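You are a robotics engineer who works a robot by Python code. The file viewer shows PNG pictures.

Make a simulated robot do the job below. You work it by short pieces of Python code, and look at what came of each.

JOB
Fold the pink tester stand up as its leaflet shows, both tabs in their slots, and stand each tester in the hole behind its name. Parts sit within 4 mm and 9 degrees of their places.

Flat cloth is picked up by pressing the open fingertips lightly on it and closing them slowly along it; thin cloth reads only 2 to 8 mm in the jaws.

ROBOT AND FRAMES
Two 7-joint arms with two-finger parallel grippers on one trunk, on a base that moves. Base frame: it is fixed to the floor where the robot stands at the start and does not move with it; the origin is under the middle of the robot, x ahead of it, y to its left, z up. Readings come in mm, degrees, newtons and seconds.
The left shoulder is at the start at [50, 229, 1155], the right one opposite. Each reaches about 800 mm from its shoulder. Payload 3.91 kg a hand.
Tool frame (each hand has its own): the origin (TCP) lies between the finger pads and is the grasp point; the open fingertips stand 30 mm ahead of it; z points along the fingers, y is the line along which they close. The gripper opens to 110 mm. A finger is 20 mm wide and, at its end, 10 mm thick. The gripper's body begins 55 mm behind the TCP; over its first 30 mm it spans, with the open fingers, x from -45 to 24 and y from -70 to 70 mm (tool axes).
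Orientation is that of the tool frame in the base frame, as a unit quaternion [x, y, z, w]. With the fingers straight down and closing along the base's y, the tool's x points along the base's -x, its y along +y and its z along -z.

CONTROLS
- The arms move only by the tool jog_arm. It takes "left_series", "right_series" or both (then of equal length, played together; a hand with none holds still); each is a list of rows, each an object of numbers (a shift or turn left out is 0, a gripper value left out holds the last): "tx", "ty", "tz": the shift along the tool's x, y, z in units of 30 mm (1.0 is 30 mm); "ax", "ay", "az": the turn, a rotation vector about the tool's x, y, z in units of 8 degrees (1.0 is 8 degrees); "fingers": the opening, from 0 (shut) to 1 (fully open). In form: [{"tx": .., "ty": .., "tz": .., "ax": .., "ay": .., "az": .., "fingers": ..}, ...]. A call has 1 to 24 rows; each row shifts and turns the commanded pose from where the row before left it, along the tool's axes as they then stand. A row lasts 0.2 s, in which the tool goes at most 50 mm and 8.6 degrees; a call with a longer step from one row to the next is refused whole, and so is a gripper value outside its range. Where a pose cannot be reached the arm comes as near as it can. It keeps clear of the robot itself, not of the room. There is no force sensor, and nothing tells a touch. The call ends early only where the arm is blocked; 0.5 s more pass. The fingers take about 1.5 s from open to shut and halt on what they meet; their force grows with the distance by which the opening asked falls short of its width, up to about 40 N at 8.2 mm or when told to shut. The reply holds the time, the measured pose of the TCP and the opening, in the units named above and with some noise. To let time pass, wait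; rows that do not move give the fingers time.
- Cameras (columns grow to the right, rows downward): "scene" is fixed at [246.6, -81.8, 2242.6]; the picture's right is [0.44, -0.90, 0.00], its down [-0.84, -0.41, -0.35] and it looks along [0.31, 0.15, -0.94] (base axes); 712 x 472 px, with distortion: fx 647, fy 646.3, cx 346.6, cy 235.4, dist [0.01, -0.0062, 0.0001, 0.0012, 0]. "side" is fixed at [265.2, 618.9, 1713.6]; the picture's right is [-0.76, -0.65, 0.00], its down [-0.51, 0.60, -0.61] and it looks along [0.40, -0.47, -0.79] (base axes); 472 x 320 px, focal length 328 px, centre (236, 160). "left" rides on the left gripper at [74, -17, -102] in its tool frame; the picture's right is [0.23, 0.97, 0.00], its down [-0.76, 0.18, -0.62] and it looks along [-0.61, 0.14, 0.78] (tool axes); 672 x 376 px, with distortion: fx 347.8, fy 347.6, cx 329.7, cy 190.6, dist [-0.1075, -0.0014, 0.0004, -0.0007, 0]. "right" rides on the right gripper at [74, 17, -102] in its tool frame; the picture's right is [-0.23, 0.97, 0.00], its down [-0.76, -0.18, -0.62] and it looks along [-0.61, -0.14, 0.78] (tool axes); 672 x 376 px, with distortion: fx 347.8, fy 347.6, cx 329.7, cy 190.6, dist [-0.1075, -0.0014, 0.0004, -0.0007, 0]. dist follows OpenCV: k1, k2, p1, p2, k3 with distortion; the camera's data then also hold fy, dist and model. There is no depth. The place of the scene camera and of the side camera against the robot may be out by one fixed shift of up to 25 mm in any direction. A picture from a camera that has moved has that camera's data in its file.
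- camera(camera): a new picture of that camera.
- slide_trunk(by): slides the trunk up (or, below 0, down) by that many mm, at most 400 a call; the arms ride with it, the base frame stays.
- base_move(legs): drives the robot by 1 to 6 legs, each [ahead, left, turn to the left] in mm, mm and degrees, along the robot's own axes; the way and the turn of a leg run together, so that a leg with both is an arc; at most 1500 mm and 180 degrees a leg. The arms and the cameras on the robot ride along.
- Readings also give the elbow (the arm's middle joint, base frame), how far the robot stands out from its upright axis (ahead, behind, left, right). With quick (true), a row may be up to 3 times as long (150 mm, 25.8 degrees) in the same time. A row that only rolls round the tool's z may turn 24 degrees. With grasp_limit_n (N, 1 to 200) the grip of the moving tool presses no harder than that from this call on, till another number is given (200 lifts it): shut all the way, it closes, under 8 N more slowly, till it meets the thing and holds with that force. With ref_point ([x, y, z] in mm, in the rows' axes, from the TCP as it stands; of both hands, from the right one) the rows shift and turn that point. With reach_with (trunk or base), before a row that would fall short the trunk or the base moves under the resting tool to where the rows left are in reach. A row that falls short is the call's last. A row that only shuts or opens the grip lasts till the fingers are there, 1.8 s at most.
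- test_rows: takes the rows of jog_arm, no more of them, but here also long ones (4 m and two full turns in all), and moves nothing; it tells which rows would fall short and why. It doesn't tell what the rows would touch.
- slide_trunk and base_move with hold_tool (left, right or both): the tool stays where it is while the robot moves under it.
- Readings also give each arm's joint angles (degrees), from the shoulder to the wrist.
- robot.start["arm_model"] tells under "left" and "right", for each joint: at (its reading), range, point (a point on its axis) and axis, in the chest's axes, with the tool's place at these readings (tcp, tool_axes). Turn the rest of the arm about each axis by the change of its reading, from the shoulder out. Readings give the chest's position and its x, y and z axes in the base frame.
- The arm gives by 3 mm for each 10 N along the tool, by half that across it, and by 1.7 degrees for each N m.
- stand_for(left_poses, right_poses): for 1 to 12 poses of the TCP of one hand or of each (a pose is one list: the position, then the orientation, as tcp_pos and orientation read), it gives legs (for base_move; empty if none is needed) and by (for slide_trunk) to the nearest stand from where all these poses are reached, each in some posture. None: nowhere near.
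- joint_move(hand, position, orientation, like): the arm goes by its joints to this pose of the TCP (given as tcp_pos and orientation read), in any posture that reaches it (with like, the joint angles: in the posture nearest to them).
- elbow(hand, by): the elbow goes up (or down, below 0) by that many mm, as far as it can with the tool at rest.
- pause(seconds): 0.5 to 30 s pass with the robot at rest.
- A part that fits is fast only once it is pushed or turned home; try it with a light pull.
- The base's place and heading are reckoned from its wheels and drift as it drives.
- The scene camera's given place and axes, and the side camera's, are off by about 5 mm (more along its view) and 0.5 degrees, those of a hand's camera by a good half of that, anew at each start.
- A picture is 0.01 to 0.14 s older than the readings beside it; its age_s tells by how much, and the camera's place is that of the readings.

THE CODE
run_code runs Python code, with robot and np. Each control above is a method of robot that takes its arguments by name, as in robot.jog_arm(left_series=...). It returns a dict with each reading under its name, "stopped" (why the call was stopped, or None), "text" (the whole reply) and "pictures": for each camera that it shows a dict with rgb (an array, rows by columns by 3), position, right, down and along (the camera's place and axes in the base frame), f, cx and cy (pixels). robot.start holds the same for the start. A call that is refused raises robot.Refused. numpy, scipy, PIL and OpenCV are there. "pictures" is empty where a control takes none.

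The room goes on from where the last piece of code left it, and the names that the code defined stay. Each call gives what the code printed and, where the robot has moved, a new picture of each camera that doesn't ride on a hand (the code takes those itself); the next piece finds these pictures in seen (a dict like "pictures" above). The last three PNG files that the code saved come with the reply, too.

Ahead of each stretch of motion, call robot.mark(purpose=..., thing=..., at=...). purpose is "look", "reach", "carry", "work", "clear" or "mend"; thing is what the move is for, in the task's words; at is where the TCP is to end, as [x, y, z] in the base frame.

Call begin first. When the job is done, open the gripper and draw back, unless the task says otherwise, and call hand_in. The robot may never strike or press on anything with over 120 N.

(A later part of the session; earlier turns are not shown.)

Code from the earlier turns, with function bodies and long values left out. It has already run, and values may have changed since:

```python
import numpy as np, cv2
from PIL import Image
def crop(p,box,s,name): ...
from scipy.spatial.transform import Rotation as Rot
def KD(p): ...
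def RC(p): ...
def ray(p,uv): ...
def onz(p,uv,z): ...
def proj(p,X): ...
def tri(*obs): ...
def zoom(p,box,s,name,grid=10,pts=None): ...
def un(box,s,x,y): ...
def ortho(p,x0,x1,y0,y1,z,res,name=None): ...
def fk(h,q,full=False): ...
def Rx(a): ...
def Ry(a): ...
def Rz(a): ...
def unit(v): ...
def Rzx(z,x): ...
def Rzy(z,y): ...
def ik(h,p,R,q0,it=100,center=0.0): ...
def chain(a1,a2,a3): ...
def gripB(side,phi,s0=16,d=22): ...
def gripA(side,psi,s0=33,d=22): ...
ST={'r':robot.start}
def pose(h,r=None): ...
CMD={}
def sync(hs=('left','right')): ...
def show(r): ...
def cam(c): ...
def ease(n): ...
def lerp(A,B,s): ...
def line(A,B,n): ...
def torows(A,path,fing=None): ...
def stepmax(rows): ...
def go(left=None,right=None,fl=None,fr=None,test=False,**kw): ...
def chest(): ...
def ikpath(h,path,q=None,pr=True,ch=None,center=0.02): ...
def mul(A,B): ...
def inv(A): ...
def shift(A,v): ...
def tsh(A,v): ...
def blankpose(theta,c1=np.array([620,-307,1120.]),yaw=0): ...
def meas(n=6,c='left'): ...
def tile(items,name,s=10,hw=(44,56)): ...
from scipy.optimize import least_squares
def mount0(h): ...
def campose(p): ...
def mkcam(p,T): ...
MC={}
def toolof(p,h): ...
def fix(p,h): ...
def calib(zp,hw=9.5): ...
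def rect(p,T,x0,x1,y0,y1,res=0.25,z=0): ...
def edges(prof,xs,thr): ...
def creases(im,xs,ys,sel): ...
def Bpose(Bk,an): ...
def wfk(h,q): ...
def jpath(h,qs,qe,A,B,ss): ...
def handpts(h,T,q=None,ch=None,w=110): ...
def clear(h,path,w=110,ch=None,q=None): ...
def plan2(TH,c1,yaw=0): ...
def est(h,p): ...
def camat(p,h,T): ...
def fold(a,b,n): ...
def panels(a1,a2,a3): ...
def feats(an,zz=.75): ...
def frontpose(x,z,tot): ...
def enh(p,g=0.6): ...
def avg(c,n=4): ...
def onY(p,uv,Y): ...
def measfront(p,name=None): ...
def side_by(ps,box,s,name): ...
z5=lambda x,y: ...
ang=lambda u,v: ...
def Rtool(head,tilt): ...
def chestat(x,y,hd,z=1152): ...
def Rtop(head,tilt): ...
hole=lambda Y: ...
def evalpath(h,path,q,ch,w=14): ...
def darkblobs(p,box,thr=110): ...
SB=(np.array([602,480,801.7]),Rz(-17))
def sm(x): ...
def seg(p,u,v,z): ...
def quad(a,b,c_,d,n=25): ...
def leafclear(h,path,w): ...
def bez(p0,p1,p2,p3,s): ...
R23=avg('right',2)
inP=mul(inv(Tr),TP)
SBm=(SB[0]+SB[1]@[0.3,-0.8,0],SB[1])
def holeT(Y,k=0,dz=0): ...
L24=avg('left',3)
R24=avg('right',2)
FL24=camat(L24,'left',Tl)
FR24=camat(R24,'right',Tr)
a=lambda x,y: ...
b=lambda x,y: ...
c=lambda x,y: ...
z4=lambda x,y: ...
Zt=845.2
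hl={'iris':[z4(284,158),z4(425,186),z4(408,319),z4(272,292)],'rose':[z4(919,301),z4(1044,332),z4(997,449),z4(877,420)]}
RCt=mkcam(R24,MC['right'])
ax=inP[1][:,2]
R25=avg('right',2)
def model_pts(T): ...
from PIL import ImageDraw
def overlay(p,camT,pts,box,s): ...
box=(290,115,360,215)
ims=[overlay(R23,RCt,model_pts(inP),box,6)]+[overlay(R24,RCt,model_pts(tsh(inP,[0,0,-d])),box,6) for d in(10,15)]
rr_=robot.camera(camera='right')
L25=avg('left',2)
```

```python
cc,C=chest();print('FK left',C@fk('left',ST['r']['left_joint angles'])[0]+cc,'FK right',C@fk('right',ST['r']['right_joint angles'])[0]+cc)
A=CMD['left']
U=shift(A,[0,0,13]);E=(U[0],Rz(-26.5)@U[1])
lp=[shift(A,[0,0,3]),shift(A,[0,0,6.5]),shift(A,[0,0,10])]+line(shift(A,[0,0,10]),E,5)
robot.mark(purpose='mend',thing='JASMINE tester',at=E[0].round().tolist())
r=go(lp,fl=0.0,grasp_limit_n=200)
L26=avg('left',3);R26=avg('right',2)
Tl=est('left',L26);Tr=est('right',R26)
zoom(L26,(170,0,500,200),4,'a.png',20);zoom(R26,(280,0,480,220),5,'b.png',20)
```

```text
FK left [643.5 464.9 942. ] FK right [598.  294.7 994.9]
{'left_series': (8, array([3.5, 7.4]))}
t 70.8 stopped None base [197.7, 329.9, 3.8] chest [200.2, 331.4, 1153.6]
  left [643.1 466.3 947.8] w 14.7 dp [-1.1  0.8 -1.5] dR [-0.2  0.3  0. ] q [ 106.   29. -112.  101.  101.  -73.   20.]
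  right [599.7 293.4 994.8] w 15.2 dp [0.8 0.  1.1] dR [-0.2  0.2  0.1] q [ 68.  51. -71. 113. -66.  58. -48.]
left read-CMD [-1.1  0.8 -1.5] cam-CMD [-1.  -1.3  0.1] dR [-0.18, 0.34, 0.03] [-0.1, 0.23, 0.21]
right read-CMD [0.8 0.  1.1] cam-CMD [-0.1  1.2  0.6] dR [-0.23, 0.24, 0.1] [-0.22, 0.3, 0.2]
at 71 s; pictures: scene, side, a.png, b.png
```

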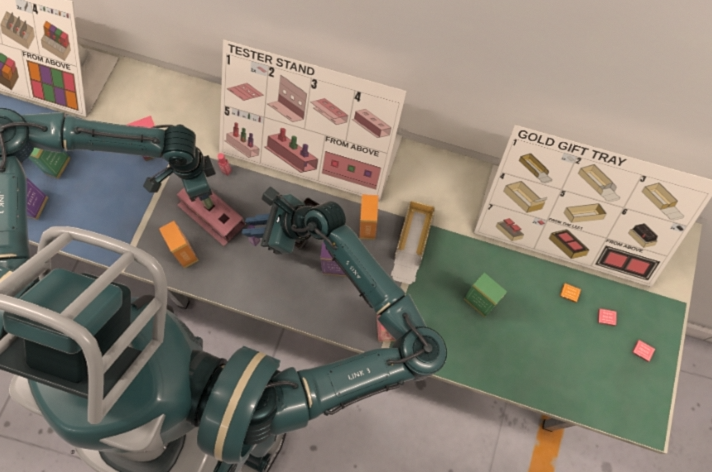

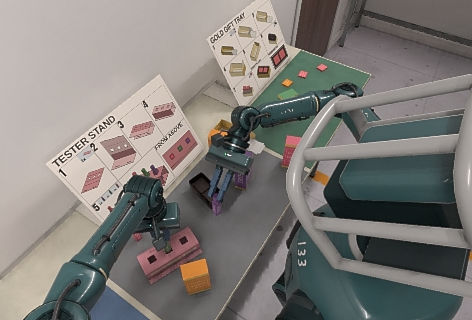

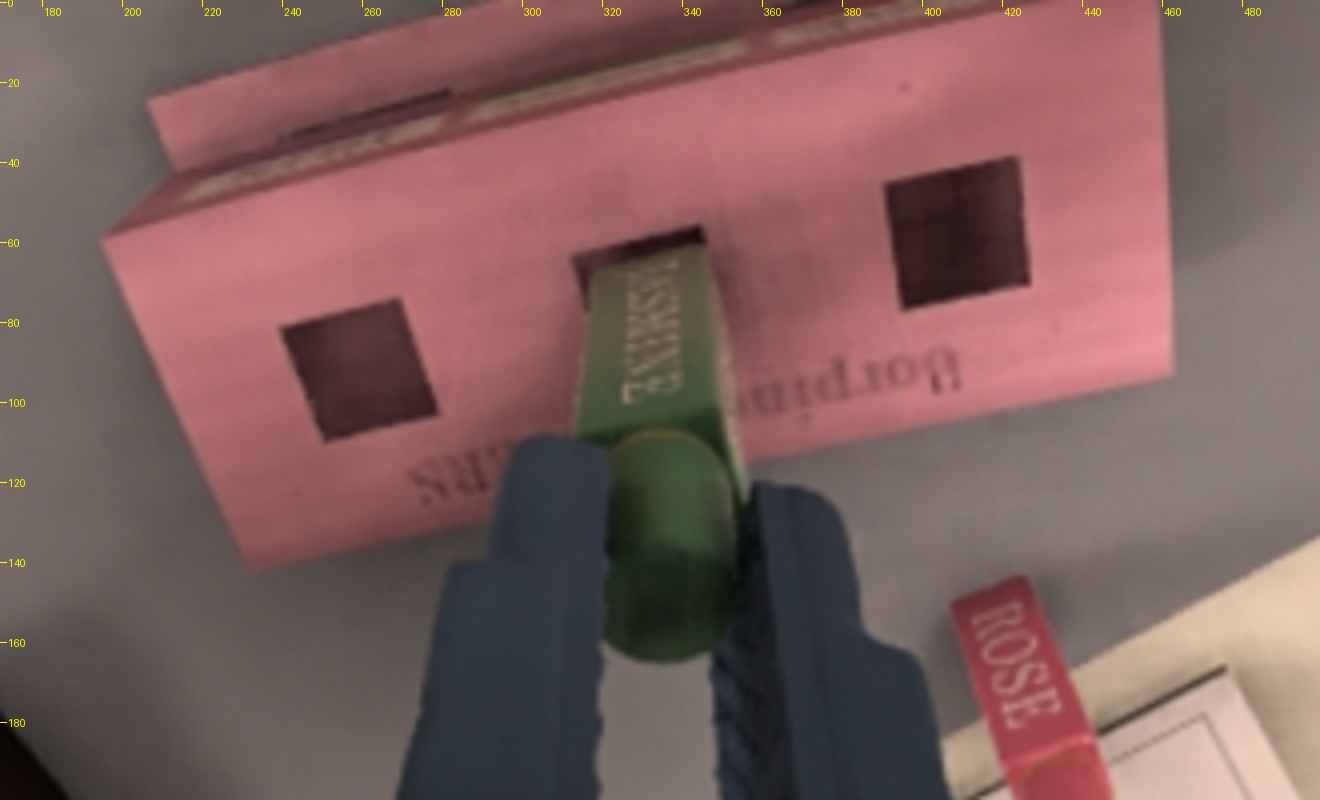

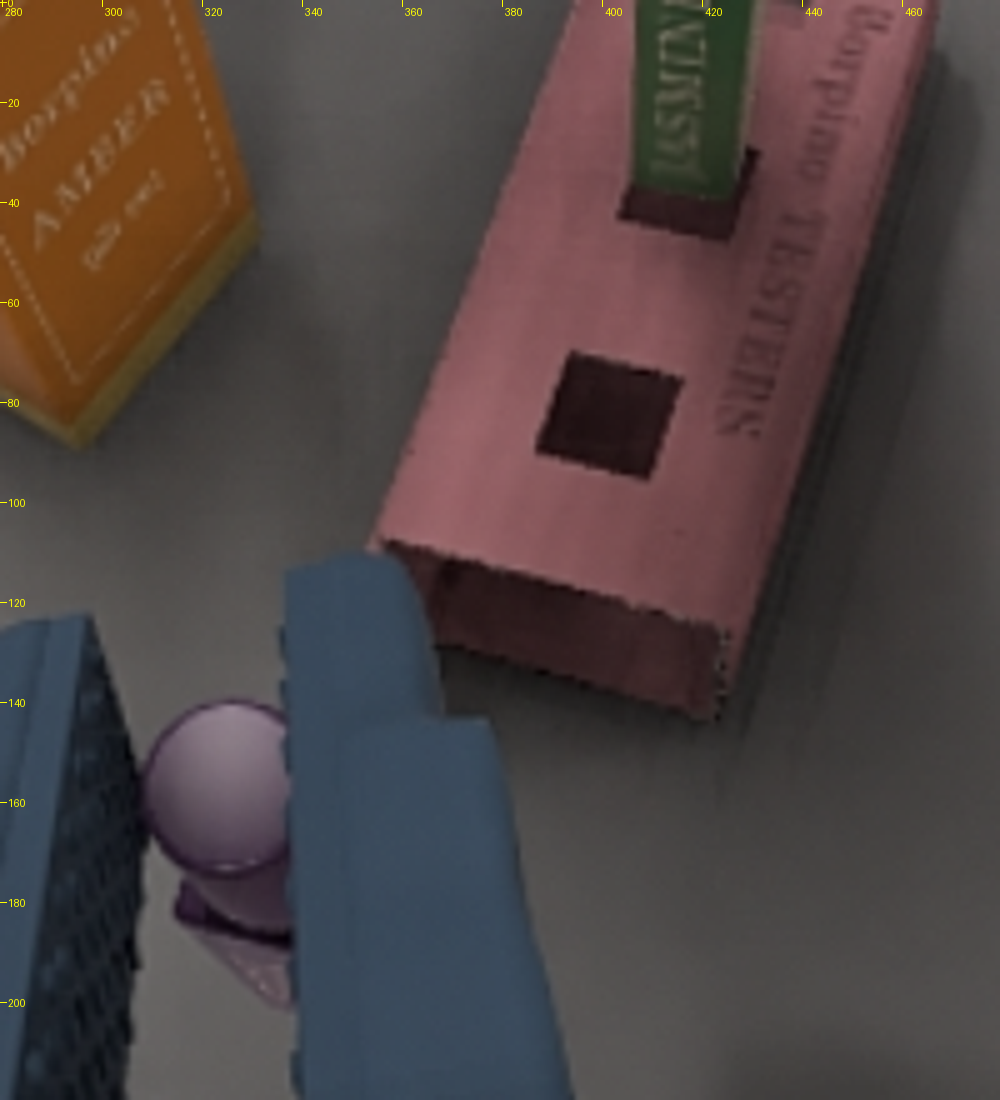

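```python
FL26=camat(L26,'left',Tl);FR26=camat(R26,'right',Tr)
zoom(enh(L26,0.7),(300,48,360,120),13,'a.png',10)
zoom(enh(R26,0.6),(380,10,440,100),11,'b.png',10)
```

```text
at 71 s; pictures: a.png, b.png
```

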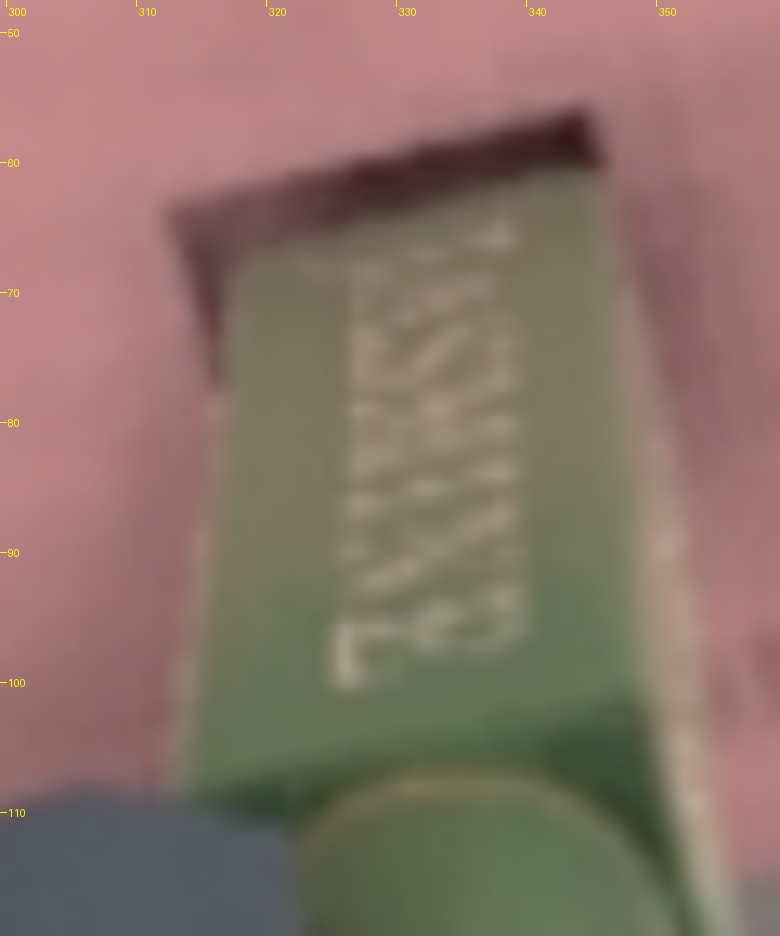

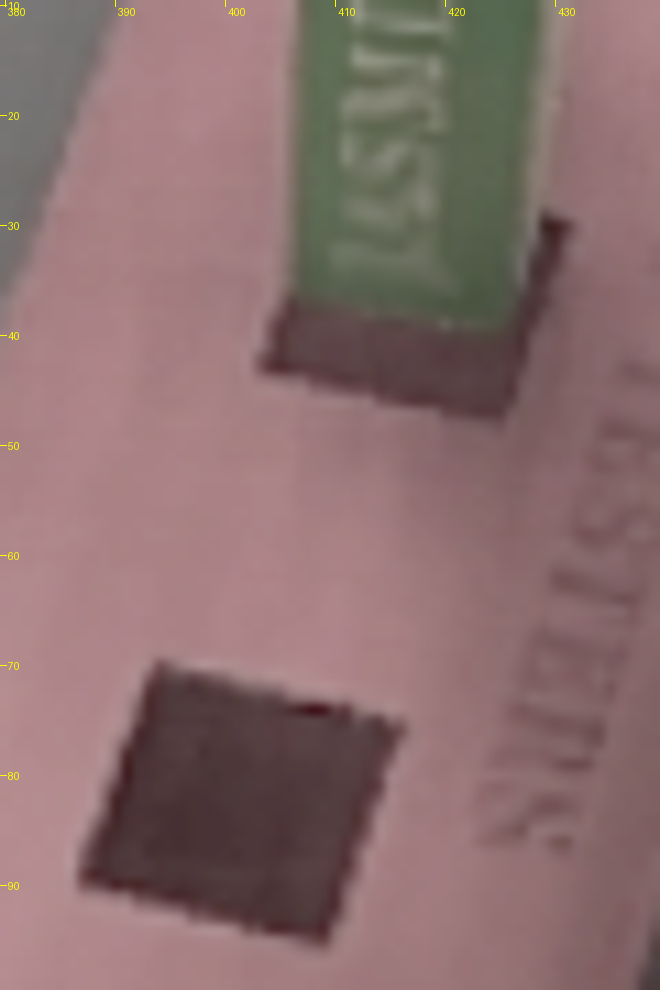

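```python
a=lambda x,y:un((300,48),13,x,y);b=lambda x,y:un((380,10),11,x,y)
Zt=845.0;ex,ey=SB[1][:,0],SB[1][:,1]
for dz in(4,5.5,7):
    h_,_,ha=seg(FL26,a(160,207),a(590,100),Zt);f_,fw,fa_=seg(FL26,a(225,258),a(608,163),Zt+dz)
    off=(f_+8.75*ex)-(h_+10.15*ex)
    h2_,_,hb=seg(FR26,b(255,370),b(508,422),Zt);f2_,fw2,fb_=seg(FR26,b(293,295),b(515,336),Zt+dz)
    off2=(f2_+8.75*ey)-(h2_+10.15*ey)
    print(dz,'left cam XY',np.array([off@ex,off@ey]),ha,fa_,fw,'| right cam',np.array([off2@ex,off2@ey]),hb,fb_,fw2)
s_,sw,sa=seg(FL26,a(178,795),a(655,692),Zt+5.5+55);print('shoulder-foot',np.array([(s_-seg(FL26,a(225,258),a(608,163),Zt+5.5)[0])@e for e in(ex,ey)]),sw,sa)
```

```text
4 left cam XY [0.4 1.6] 74.0 74.1 18.0 | right cam [0.2 3.4] -15.2 -14.1 17.6
5.5 left cam XY [-0.1  1.7] 74.0 74.1 17.8 | right cam [0.4 2.3] -15.2 -14.1 17.5
7 left cam XY [-0.6  1.8] 74.0 74.1 17.7 | right cam [0.7 1.3] -15.2 -14.1 17.4
shoulder-foot [ 0.9 -0.2] 17.3 73.1
at 71 s; pictures: none, as the robot has not moved
```

```python
A=CMD['left'];c0=shift(A,-1.8*ey-0.1*ex)
robot.mark(purpose='carry',thing='JASMINE tester',at=(c0[0]+[0,0,-48]).round().tolist())
r=go([shift(c0,[0,0,-d]) for d in(1.5,4,7.5,11)],fl=0.0)
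L27=cam('left');R27=cam('right');Tl=est('left',L27)
zoom(enh(L27,0.7),(290,40,370,130),9,'a.png',10);zoom(enh(R27,0.6),(380,0,450,100),8,'b.png',10)
```

```text
{'left_series': (4, array([3.5, 0. ]))}
t 71.9 stopped None base [197.7, 329.9, 3.8] chest [200.1, 331.4, 1153.6]
  left [642.  463.2 937.5] w 14.7 dp [-1.6 -0.6 -0.8] dR [-0.   0.4  0.2] q [ 104.   29. -113.  101.  100.  -72.   21.]
  right [599.6 293.5 994.9] w 15.2 dp [0.7 0.1 1.2] dR [-0.3  0.3  0.2] q [ 68.  51. -71. 113. -66.  58. -48.]
left read-CMD [-1.6 -0.6 -0.8] cam-CMD [-0.3 -1.4 -0.8] dR [-0.03, 0.4, 0.18] [-0.03, 0.27, 0.22]
at 72 s; pictures: scene, side, a.png, b.png
```

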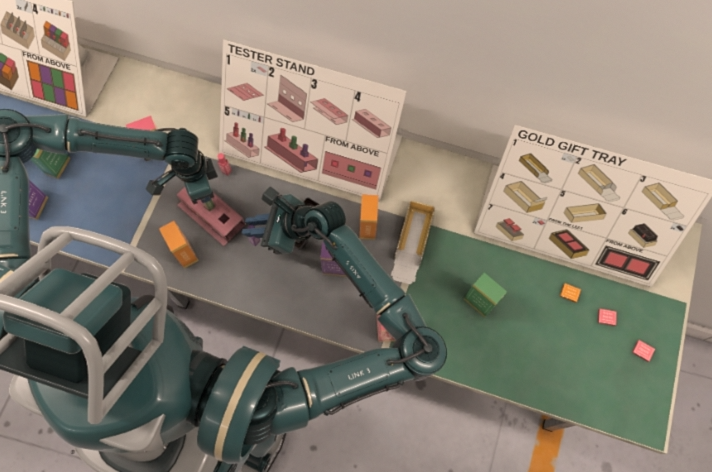

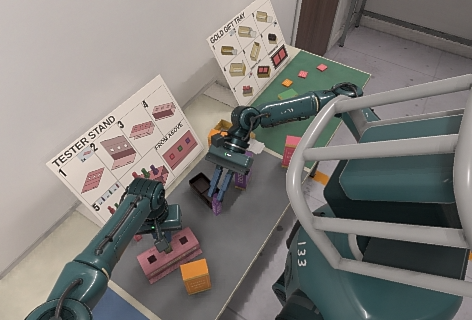

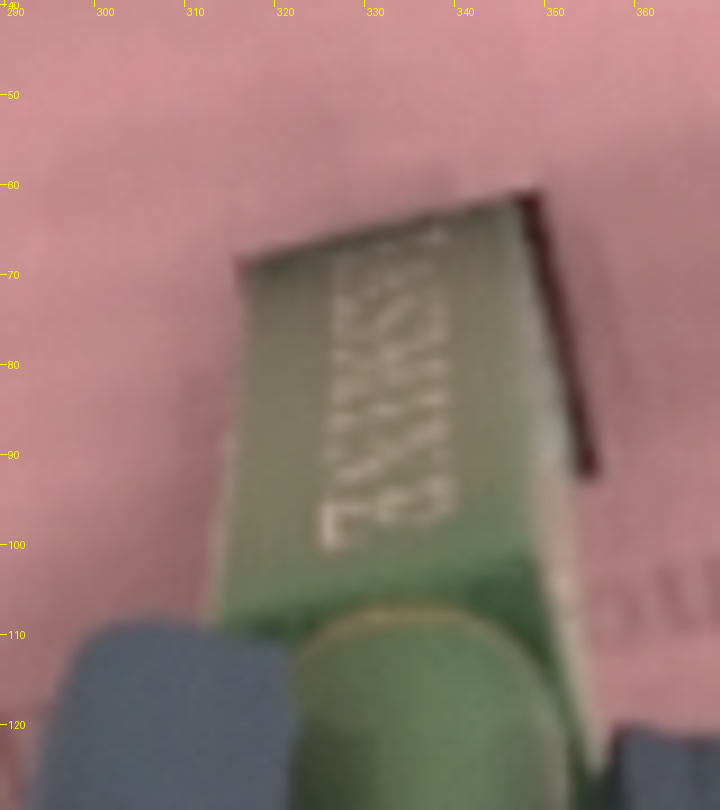

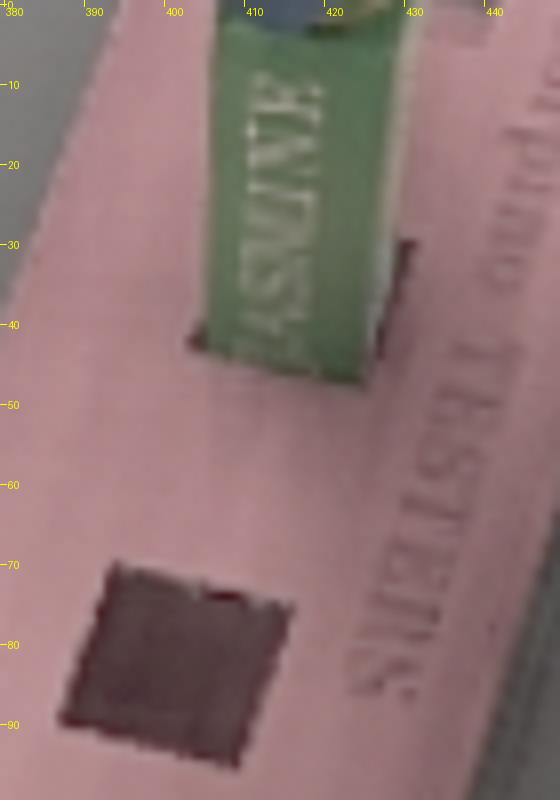

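```python
A=CMD['left'];E=shift(A,[0.3,0.3,-37.8])
r=go([lerp(A,E,s) for s in(0.2,0.45,0.7,0.87,0.96,1)],fl=0.0)
L28=avg('left',2);R28=cam('right');Tl=est('left',L28)
zoom(L28,(150,0,520,240),3.5,'a.png',20);zoom(enh(R28,0.6),(330,0,480,160),6,'b.png',10)
```

```text
{'left_series': (6, array([9.5, 0. ]))}
t 73.5 stopped None base [197.7, 329.9, 3.8] chest [199.8, 331.4, 1153.7]
  left [641.7 464.2 900.5] w 14.7 dp [-2.2  0.1 -0. ] dR [-0.2  0.3  0. ] q [ 100.   28. -114.  100.   96.  -69.   22.]
  right [599.4 293.4 995. ] w 15.2 dp [0.5 0.  1.3] dR [-0.2  0.2  0.1] q [ 68.  51. -71. 113. -66.  58. -48.]
left read-CMD [-2.2  0.1 -0. ] cam-CMD [-1.1 -1.   1.3] dR [-0.18, 0.34, 0.03] [-0.13, 0.39, 0.21]
at 74 s; pictures: scene, side, a.png, b.png
```

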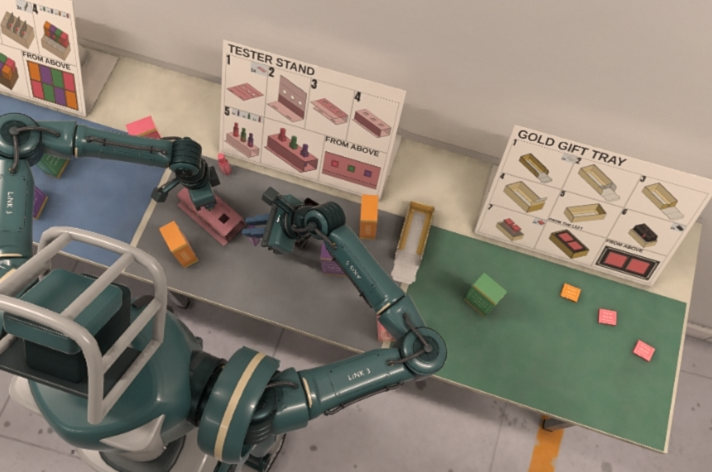

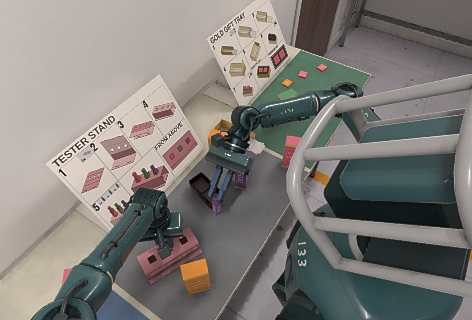

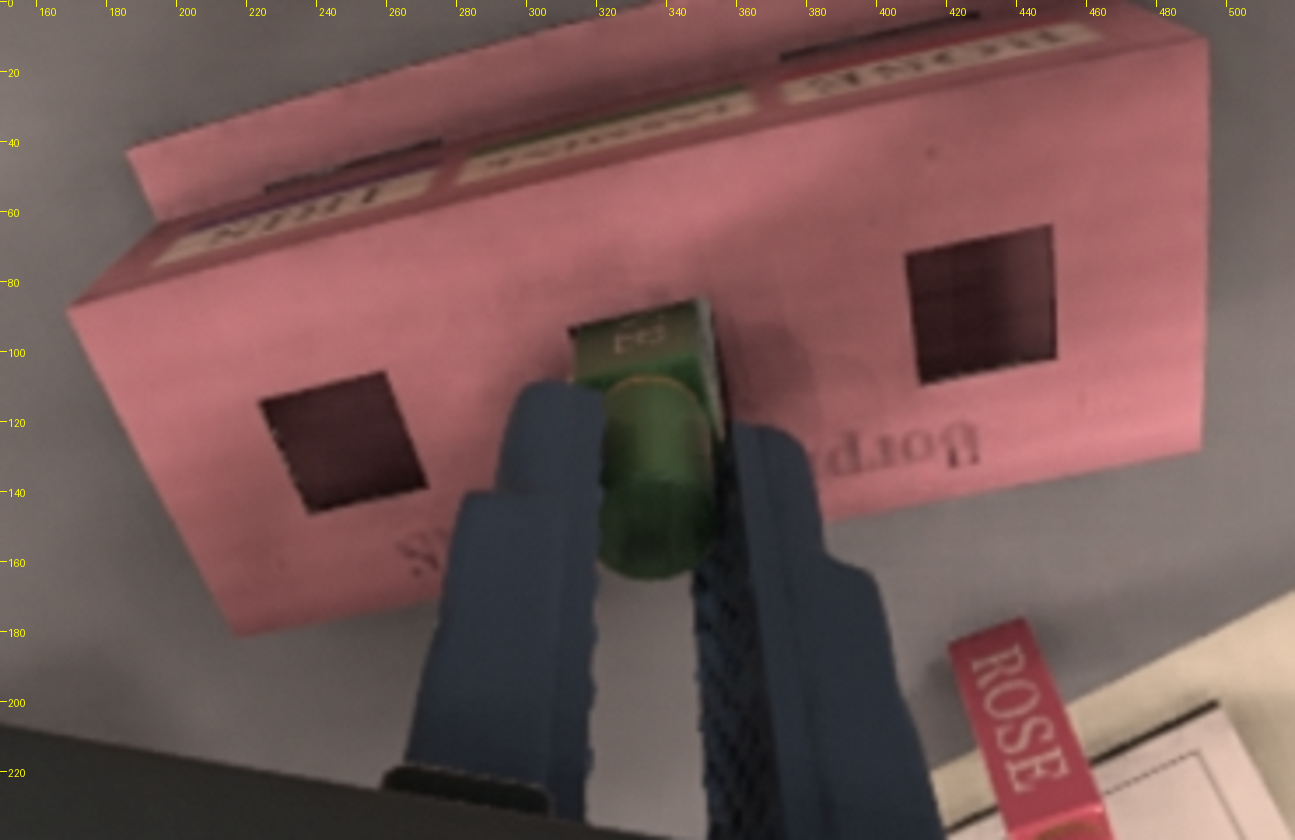

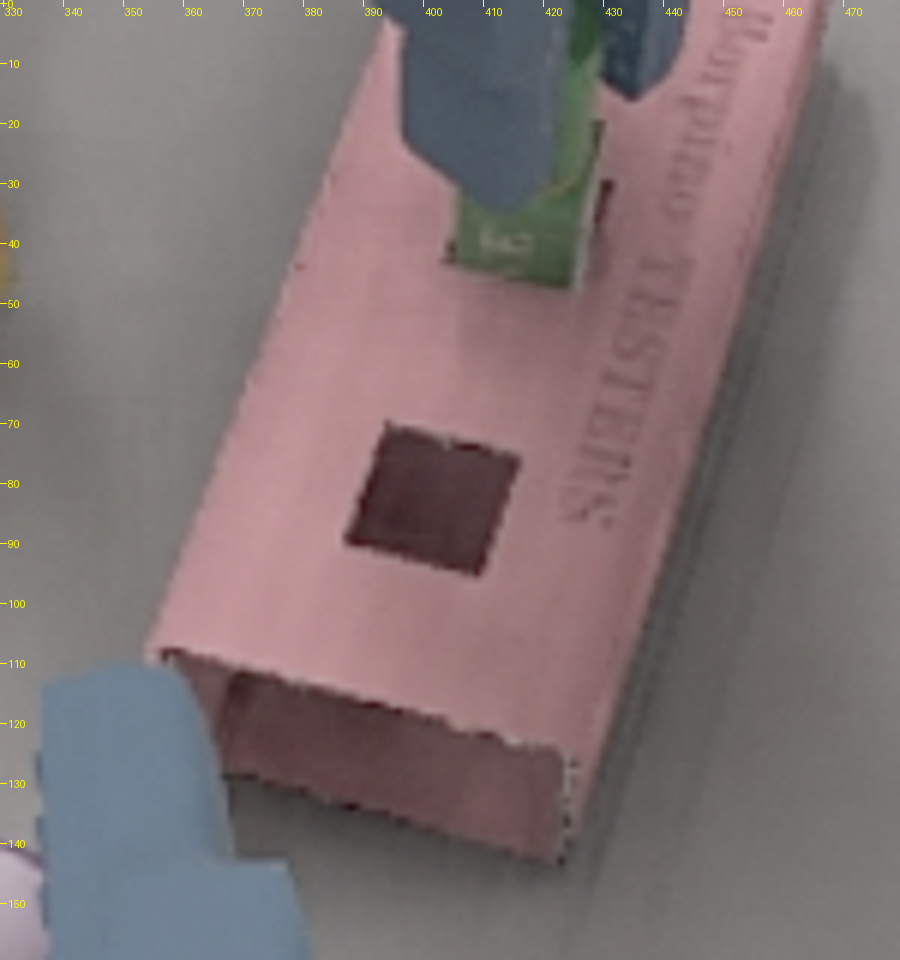

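```python
c=lambda x,y:un((290,120),10,x,y)
rim=[c(181,380),c(215,272),c(275,218),c(360,196),c(440,215),c(200,470),c(265,538),c(345,560),c(430,545)]
shc=c(248,632);she=[c(280,648),c(380,675),c(478,703)];ve=[c(290,665),c(350,730),c(420,800)];bc=c(440,812)
def tpose(x):
    R=Ry(x[3])@Rx(x[5])@inP[1]@Rz(x[4]);top=np.array([x[0],x[1],x[2]]);return (top-R@[0,0,81],R)
def dline(cam_,T,a_,b_,uv):
    q=proj(cam_,np.array([a_,b_])@T[1].T+T[0]);d=unit(q[1]-q[0]);e=np.array(uv)-q[0];return d[0]*e[1]-d[1]*e[0]
hh=8.6
SD=seen['side'];SC=seen['scene']
def resid(x):
    T=tpose(x);an=np.radians(np.arange(0,360,3))
    q=proj(RCt,np.c_[7.8*np.cos(an),7.8*np.sin(an),np.full(len(an),80.3)]@T[1].T+T[0]);ce=q.mean(0)
    out=[]
    for uv in rim:
        e=np.array(uv)-ce;k=np.argmax(((q-ce)/np.linalg.norm(q-ce,axis=1)[:,None])@unit(e));out.append((np.linalg.norm(e)-np.linalg.norm(q[k]-ce))/0.4)
    out+=list((proj(RCt,T[0]+T[1]@[-hh,hh,54.5])[0]-shc)/0.6)
    out+=[dline(RCt,T,[-hh,hh,54.5],[-hh,-hh,54.5],u)/0.6 for u in she]
    out+=[dline(RCt,T,[-hh,hh,54.5],[-hh,hh,0],u)/0.6 for u in ve]
    out+=list((proj(RCt,T[0]+T[1]@[-hh,hh,0.5])[0]-bc)/0.8)
    return np.r_[out,x[1]/0.3,x[5]/1.5]
so=least_squares(resid,[-7,0,24,0,0,0],diff_step=1e-3,x_scale=1);print(so.x,so.cost,np.sqrt(np.diag(np.linalg.inv(so.jac.T@so.jac))))
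inP2=tpose(so.x);print('foot in tool',inP2[0],'was',inP[0])
Tw=mul(Tr,inP2);print(Tw[0],'axis',Tw[1][:,2]*57.3,'yaw',np.degrees(np.arctan2(Tw[1][1,0],Tw[1][0,0])))
Image.fromarray(overlay(R24,RCt,model_pts(inP2),(290,115,360,215),9)).save('a.png')
```

```text
[-5.   0.2 21.7  2.1  3.3 -1.6] 6.226283308066611 [0.2 0.1 0.3 0.4 1.4 0.4]
foot in tool [-67.1   1.3  73.7] was [-58.4  -0.2  65.1]
[596.9 310.6 896.3] axis [-0.2 -2.  57.3] yaw 75.2144436952963
at 74 s; pictures: a.png
```

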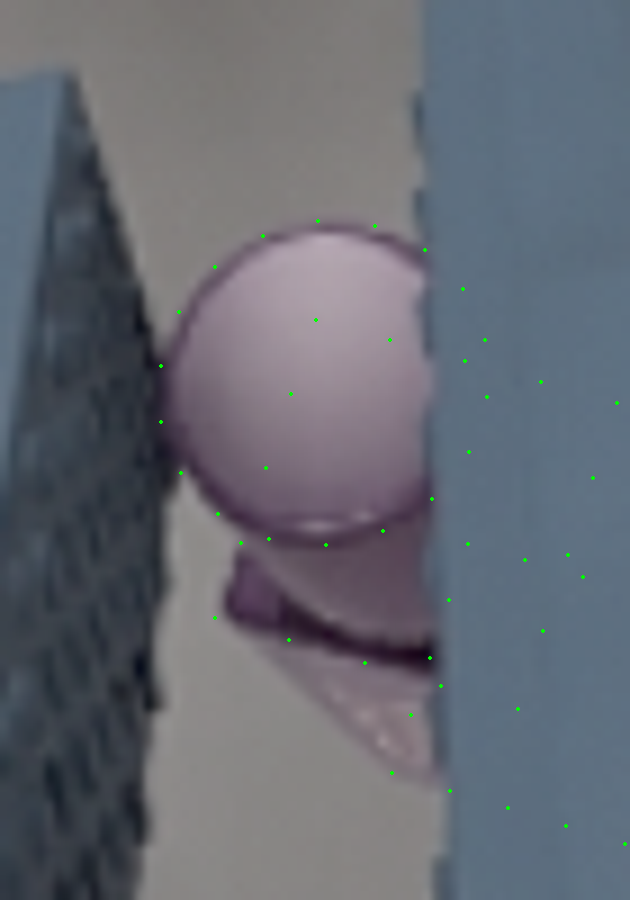

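```python
Al=CMD['left'];Ar=CMD['right']
RH=(np.array([755.6,489,975.]),Rtool(-95.5,0))
ss=ease(13)
lp=[(bez(Al[0],Al[0]+[0,0,95],RH[0]+[-45,0,10],RH[0],s),lerp(Al,RH,sm(s*1.2-0.15))[1]) for s in ss]
Th=(np.array([629.8,419.2,845+22.]),Rz(-16.5+90))
PI=mul(Th,inv(inP2))
s2=ease(10)
rp=[Ar]*6+[(bez(Ar[0],Ar[0]+[8,35,0],PI[0]+[-3,-12,18],PI[0],s),lerp(Ar,PI,s)[1]) for s in s2]
lp=lp+[RH]*3
clear('left',lp,30);leafclear('left',lp+[shift(RH,[0,0,-98])],30);clear('right',rp+[shift(PI,[0,0,-65])],16)
print('hands',min(np.linalg.norm(p-q)-a_-b_ for T,U in zip(lp,rp) for p,a_ in handpts('left',T,w=30) for q,b_ in handpts('right',U,w=16)))
print(np.array([T[0] for T in lp[:6]]))
r=go(lp,rp,test=True)
assert 'every row' in r['text']
robot.mark(purpose='clear',thing='JASMINE tester',at=RH[0].round().tolist())
r=go([Al],fl=0.28)
robot.mark(purpose='carry',thing='IRIS tester',at=shift(PI,[0,0,-64])[0].round().tolist())
r=go(lp,rp,fl=0.28,fr=0.0,grasp_limit_n=200)
L29=avg('left',3);R29=avg('right',2)
Tl=est('left',L29);Tr=est('right',R29)
zoom(L29,(0,0,672,376),2,'a.png',50);zoom(enh(R29,0.7),(250,20,430,230),5,'b.png',20)
```

```text
left {'amber': (49, 0)} q [ 100.   21. -106.   69.  103.  -82.  -53.]
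left leaflet/wall (28, 16)
right {'rose': (54, 16), 'purple': (58, 16), 'amber': (55, 16), 'tray1': (72, 16)} q [ 65.  28. -80.  94. -78.  49. -46.]
hands 50.58611183423881
[[644.  464.2 907.5]
 [645.2 464.6 921.8]
 [649.2 466.  940.3]
 [656.2 468.4 955.7]
 [665.5 471.4 966.9]
 [676.7 474.8 974.5]]
{'left_series': (16, array([19. ,  8.7])), 'right_series': (16, array([19.1,  0.4]))}
every row is in reach
{'left_series': (1, array([0., 0.]))}
t 74.6 stopped None base [197.7, 329.9, 3.8] chest [200.1, 331.4, 1153.6]
  left [642.5 463.7 899.4] w 30.6 dp [-1.4 -0.4 -1.1] dR [ 0.1 -0.   0.1] q [ 100.   28. -115.  100.   96.  -69.   22.]
  right [599.6 293.4 994.6] w 15.2 dp [0.7 0.  0.9] dR [-0.3  0.3  0.2] q [ 68.  51. -71. 113. -66.  58. -48.]
{'left_series': (16, array([19. ,  8.7])), 'right_series': (16, array([19.1,  0.4]))}
Traceback (most recent call last):
  File "code77", line 19, in <module>
    r=go(lp,rp,fl=0.28,fr=0.0,grasp_limit_n=200)
  File "code12", line 32, in go
    r=robot.jog_arm(**args,**kw)
Refused: row 7 steps farther than a row can; nothing moved
at 75 s; pictures: scene, side
```

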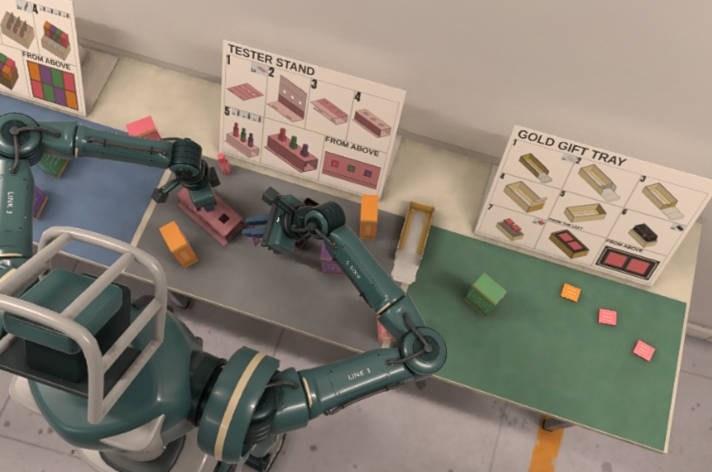

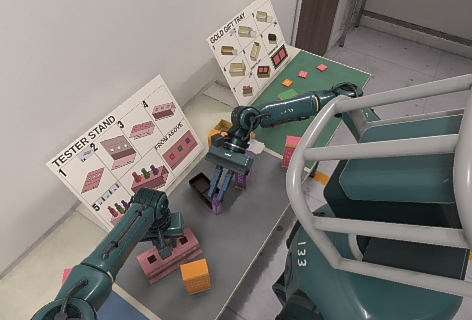

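```python
ss=ease(14)
lp=[(bez(Al[0],Al[0]+[0,0,95],RH[0]+[-45,0,10],RH[0],s),lerp(Al,RH,sm(s*1.15-0.13))[1]) for s in ss]+[RH]*2
r=go(lp,rp,fl=0.28,fr=0.0,grasp_limit_n=200)
L29=avg('left',3);R29=avg('right',2)
Tl=est('left',L29);Tr=est('right',R29)
zoom(L29,(0,0,672,376),2,'a.png',50);zoom(enh(R29,0.7),(250,20,430,230),5,'b.png',20)
```

```text
{'left_series': (16, array([17.8,  7.7])), 'right_series': (16, array([19.1,  0.4]))}
t 78.1 stopped None base [197.7, 329.9, 3.8] chest [202.0, 331.8, 1152.1]
  left [756.1 489.9 974.1] w 30.6 dp [ 0.5  0.9 -0.9] dR [-0.2  0.2 -0.3] q [ 100.   21. -105.   69.  103.  -83.  -53.]
  right [632.8 407.9 966. ] w 14.3 dp [0.5 1.8 0.2] dR [0.1 0.3 0.1] q [ 71.  29. -78.  98. -76.  53. -39.]
left read-CMD [ 0.5  0.9 -0.9] cam-CMD [-0.5 -1.  -1.9] dR [-0.15, 0.17, -0.34] [-0.07, 0.35, -0.27]
right read-CMD [0.5 1.8 0.2] cam-CMD [ 1.2  0.7 -0.4] dR [0.09, 0.27, 0.06] [0.03, 0.31, 0.16]
at 78 s; pictures: scene, side, a.png, b.png
```

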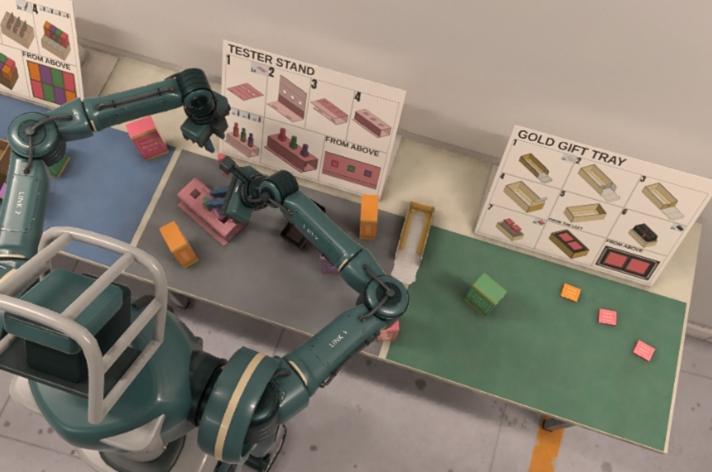

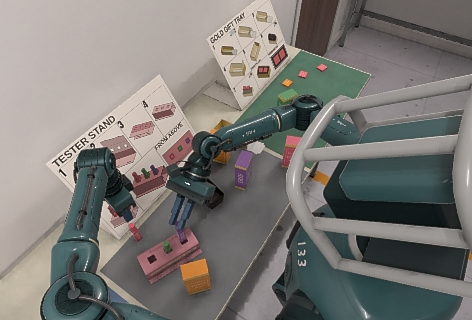

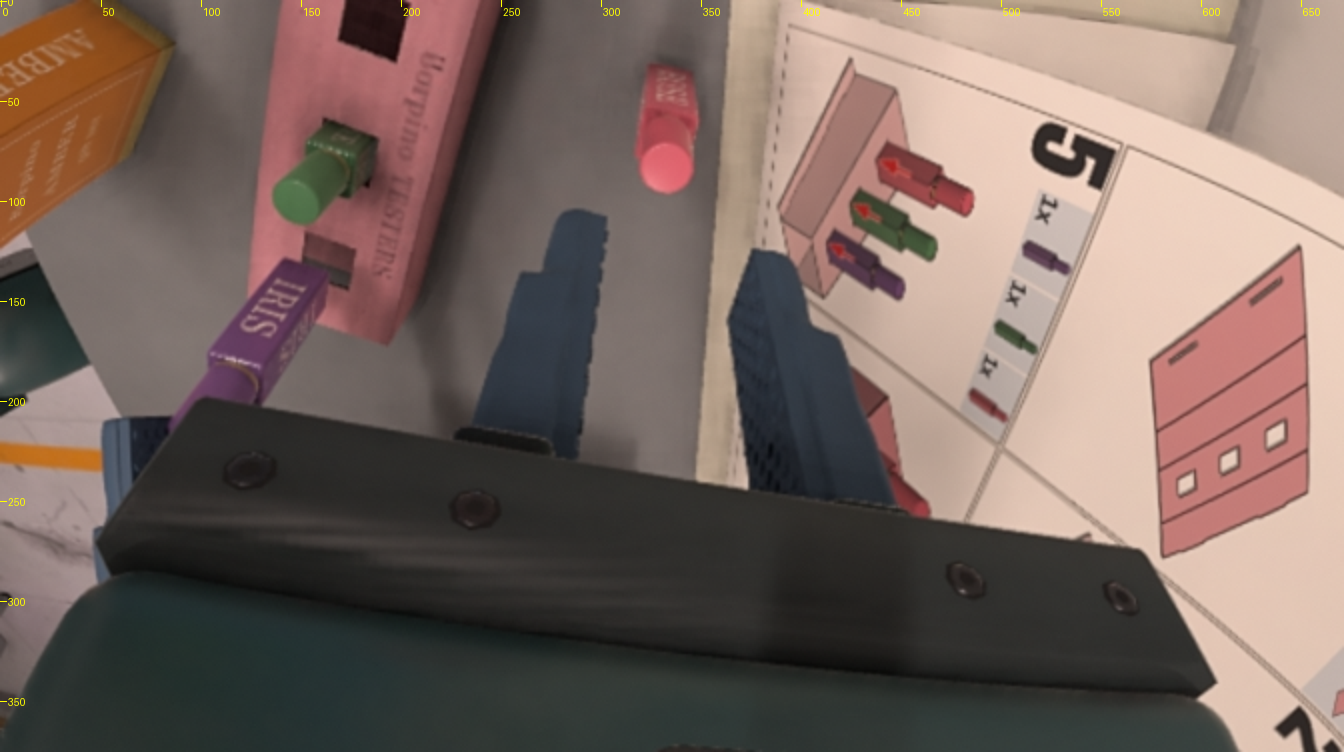

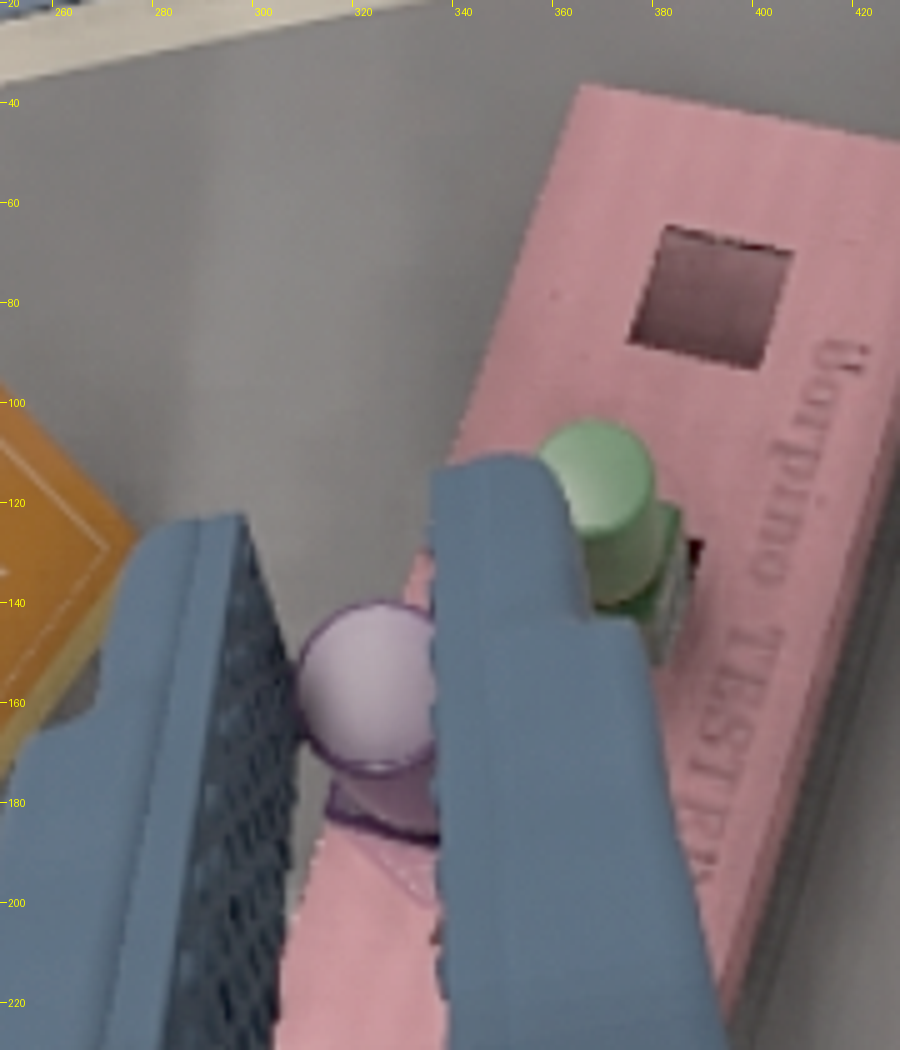

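```python
FL29=camat(L29,'left',Tl);FR29=camat(R29,'right',Tr)
zoom(enh(L29,0.8),(90,108,190,205),11,'a.png',10)
zoom(enh(L29,0.9),(310,25,360,102),13,'b.png',10)
zoom(enh(L29,0.8),(125,0,215,120),9,'c.png',10)
```

```text
at 78 s; pictures: a.png, b.png, c.png
```

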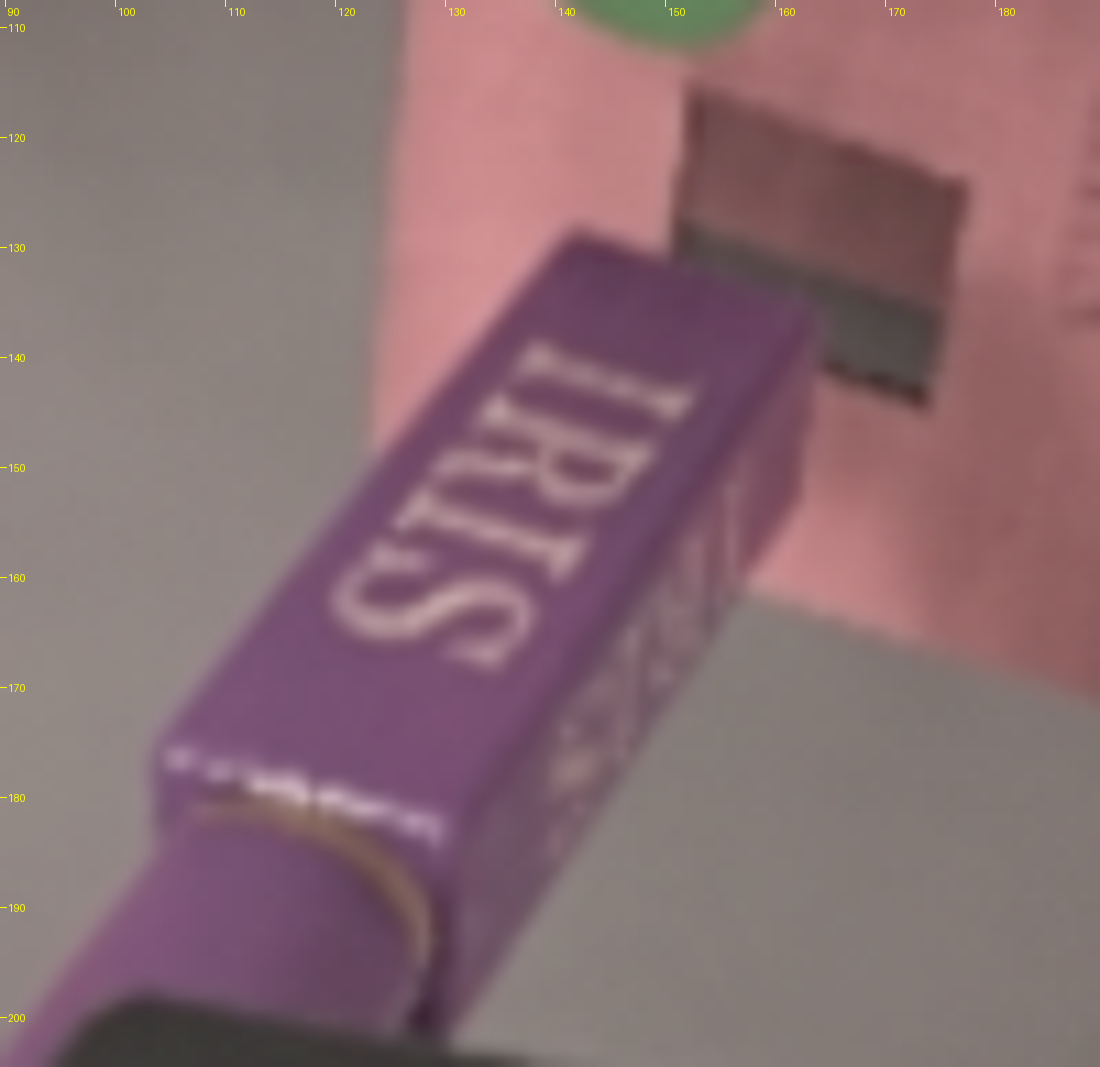

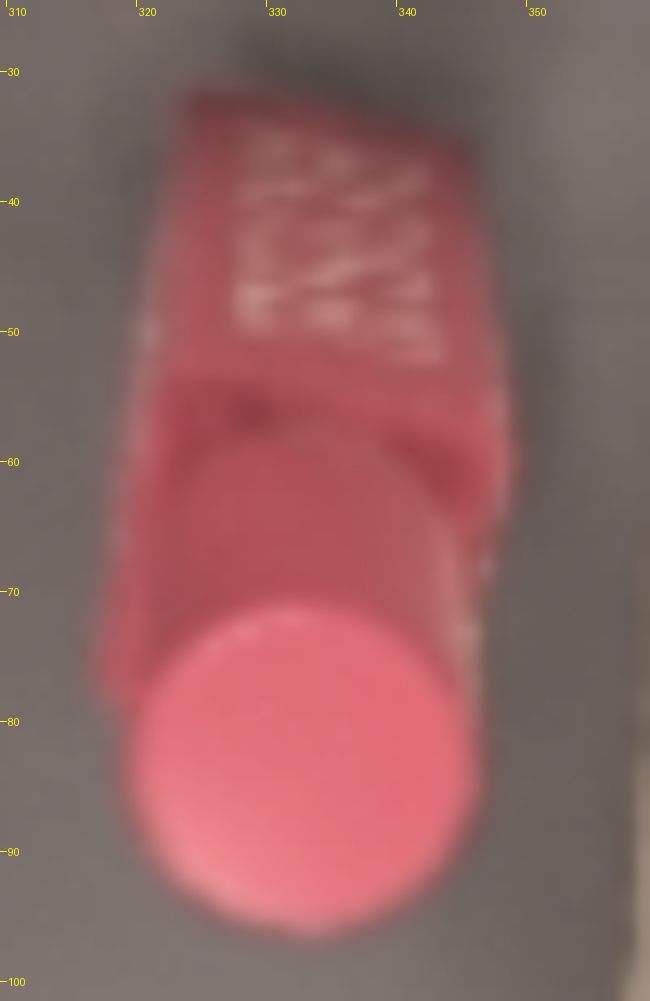

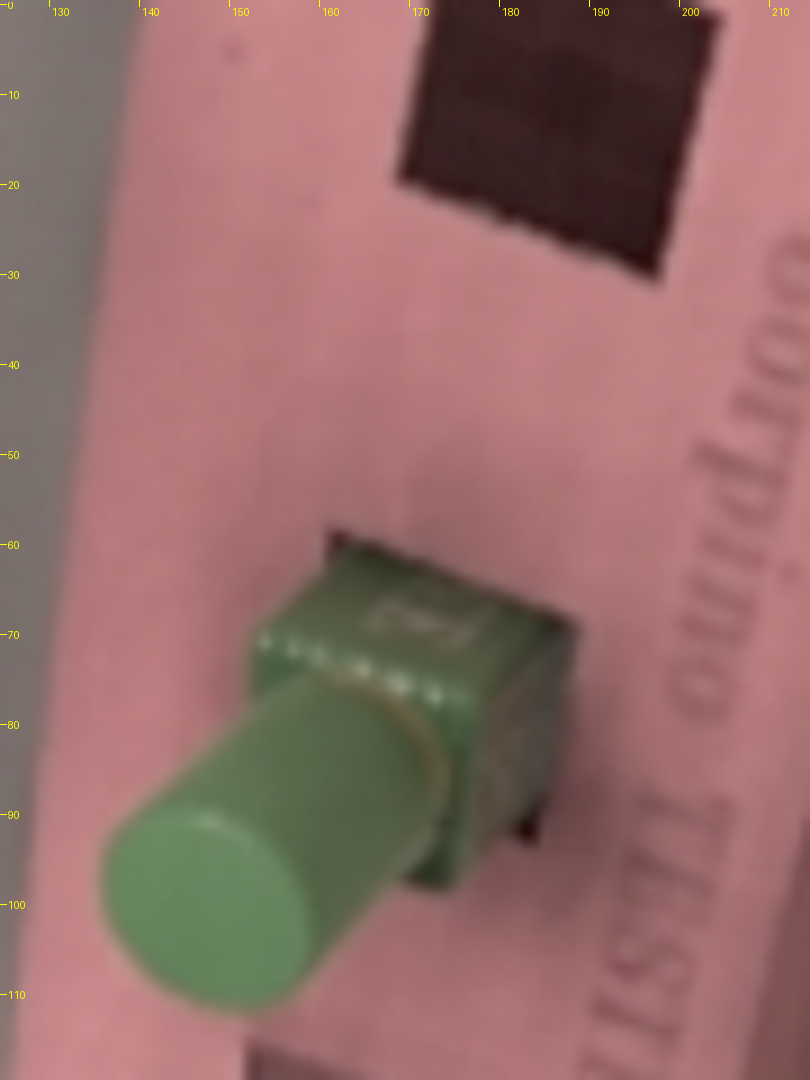

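```python
a=lambda x,y:un((90,108),11,x,y);c=lambda x,y:un((125,0),9,x,y);d=lambda x,y:un((250,20),5,x,y);b=lambda x,y:un((310,25),13,x,y)
X0,X1,ZT=33.75,54.05,43.3
def fitcam(p,h,T,feat):
    C0=mul(inv(SBm),mul(T,MC[h]))
    mk=lambda x:mkcam(p,(C0[0]+x[:3],Rot.from_rotvec(np.radians(x[3:])).as_matrix()@C0[1]))
    Xs=np.array([f[0] for f in feat],float);us=np.array([f[1] for f in feat])
    f=lambda x:np.r_[(proj(mk(x),Xs)-us).ravel()/0.35,x[:2]/2.5,x[2]/1.5,x[3:5]/0.2,x[5]/0.8]
    so=least_squares(f,np.zeros(6));print(h,so.x.round(2).tolist(),'rms px',(np.sqrt(np.mean(f(so.x)[:-6]**2))*0.35).round(2));return mk(so.x)
CL=fitcam(L29,'left',Tl,[((X0,-37.4,ZT),a(688,84)),((X1,-37.4,ZT),a(972,183)),((X1,-57.8,ZT),a(932,414)),((X0,10.2,ZT),c(328,528)),((X1,10.2,ZT),c(584,622)),((X1,-10.2,ZT),c(537,848)),((X0,37.4,ZT),c(394,180)),((X1,37.4,ZT),c(660,286)),((X1,57.8,ZT),c(724,16))])
CR=fitcam(R29,'right',Tr,[((X0,57.8,ZT),d(667,224)),((X1,57.8,ZT),d(795,250)),((X1,37.4,ZT),d(762,372)),((X0,37.4,ZT),d(626,343)),((X1,10.2,ZT),d(706,540)),((13.3,79.8,ZT),d(582,84))])
hh=8.7
def tp2(x): return (np.array(x[:3]),Rx(x[3])@Ry(x[4])@Rz(x[5]))
def W_(T,v): return T[0]+T[1]@np.array(v,float)
def resid(x):
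    T=tp2(x);out=[]
    for v,uv in(([-hh,hh,0.3],a(570,222)),([hh,hh,0.3],a(824,312)),([hh,-hh,0.3],a(802,505)),([-hh,hh,54.7],a(150,750)),([hh,hh,54.7],a(458,835))): out+=list((proj(CL,W_(T,v))[0]-uv)/0.6)
    out+=list((proj(CR,W_(T,[0,0,80.3]))[0]-d(381,688))/0.4)
    out+=list((proj(CR,W_(T,[-hh,-hh,54.5]))[0]-d(324,816))/0.8)
    out+=[dline(CR,T,[-hh,-hh,54.5],[hh,-hh,54.5],d(438,846))/0.6,dline(CR,T,[-hh,-hh,54.5],[-hh,-hh,0],d(395,880))/0.7]
    return np.array(out)
so=least_squares(resid,[43.9,-47.6,65,0,0,0]);print(so.x,'sd',np.sqrt(np.diag(np.linalg.inv(so.jac.T@so.jac))),resid(so.x))
TPs=tp2(so.x)
print('kin',mul(inv(SBm),mul(Tr,inP2))[0])
print('green cap',onz(CL,c(205,908),0.9+80.5),onz(CR,d(596,476),0.9+80.5),tri((CL,c(205,908)),(CR,d(596,476))))
print('red cap',onz(FL29,b(303,770),882.3),'bottom',seg(FL29,b(178,84),b(476,143),801.3),'shoulder',seg(FL29,b(152,360),b(520,440),856.3),Tl[0])
```

```text
left [0.09, 0.91, 0.42, -0.0, 0.0, -0.18] rms px 0.2
right [0.7, 0.11, 2.07, 0.18, 0.14, -0.56] rms px 0.38
[ 43.2 -44.6  64.6   1.2   0.8   2.4] sd [0.3 0.3 0.3 0.3 0.2 0.9] [-1.4  0.8  0.  -0.6  0.1  1.3  0.1 -1.1  1.  -0.  -0.5  0.3  0.3  0.3
  0.1  1.5]
kin [ 44.  -47.8  65.2]
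green cap [42.1 -1.9 81.4] [43.3  1.1 81.4] (array([43.5,  0. , 84.3]), [0.4, 0.4])
red cap [754.8 487.3 882.3] bottom (array([755.1, 496.1, 801.3]), 17.8, -3.5) shoulder (array([755.3, 496.2, 856.3]), 18.4, -4.8) [755.6 489.  973.6]
at 78 s; pictures: none, as the robot has not moved
```

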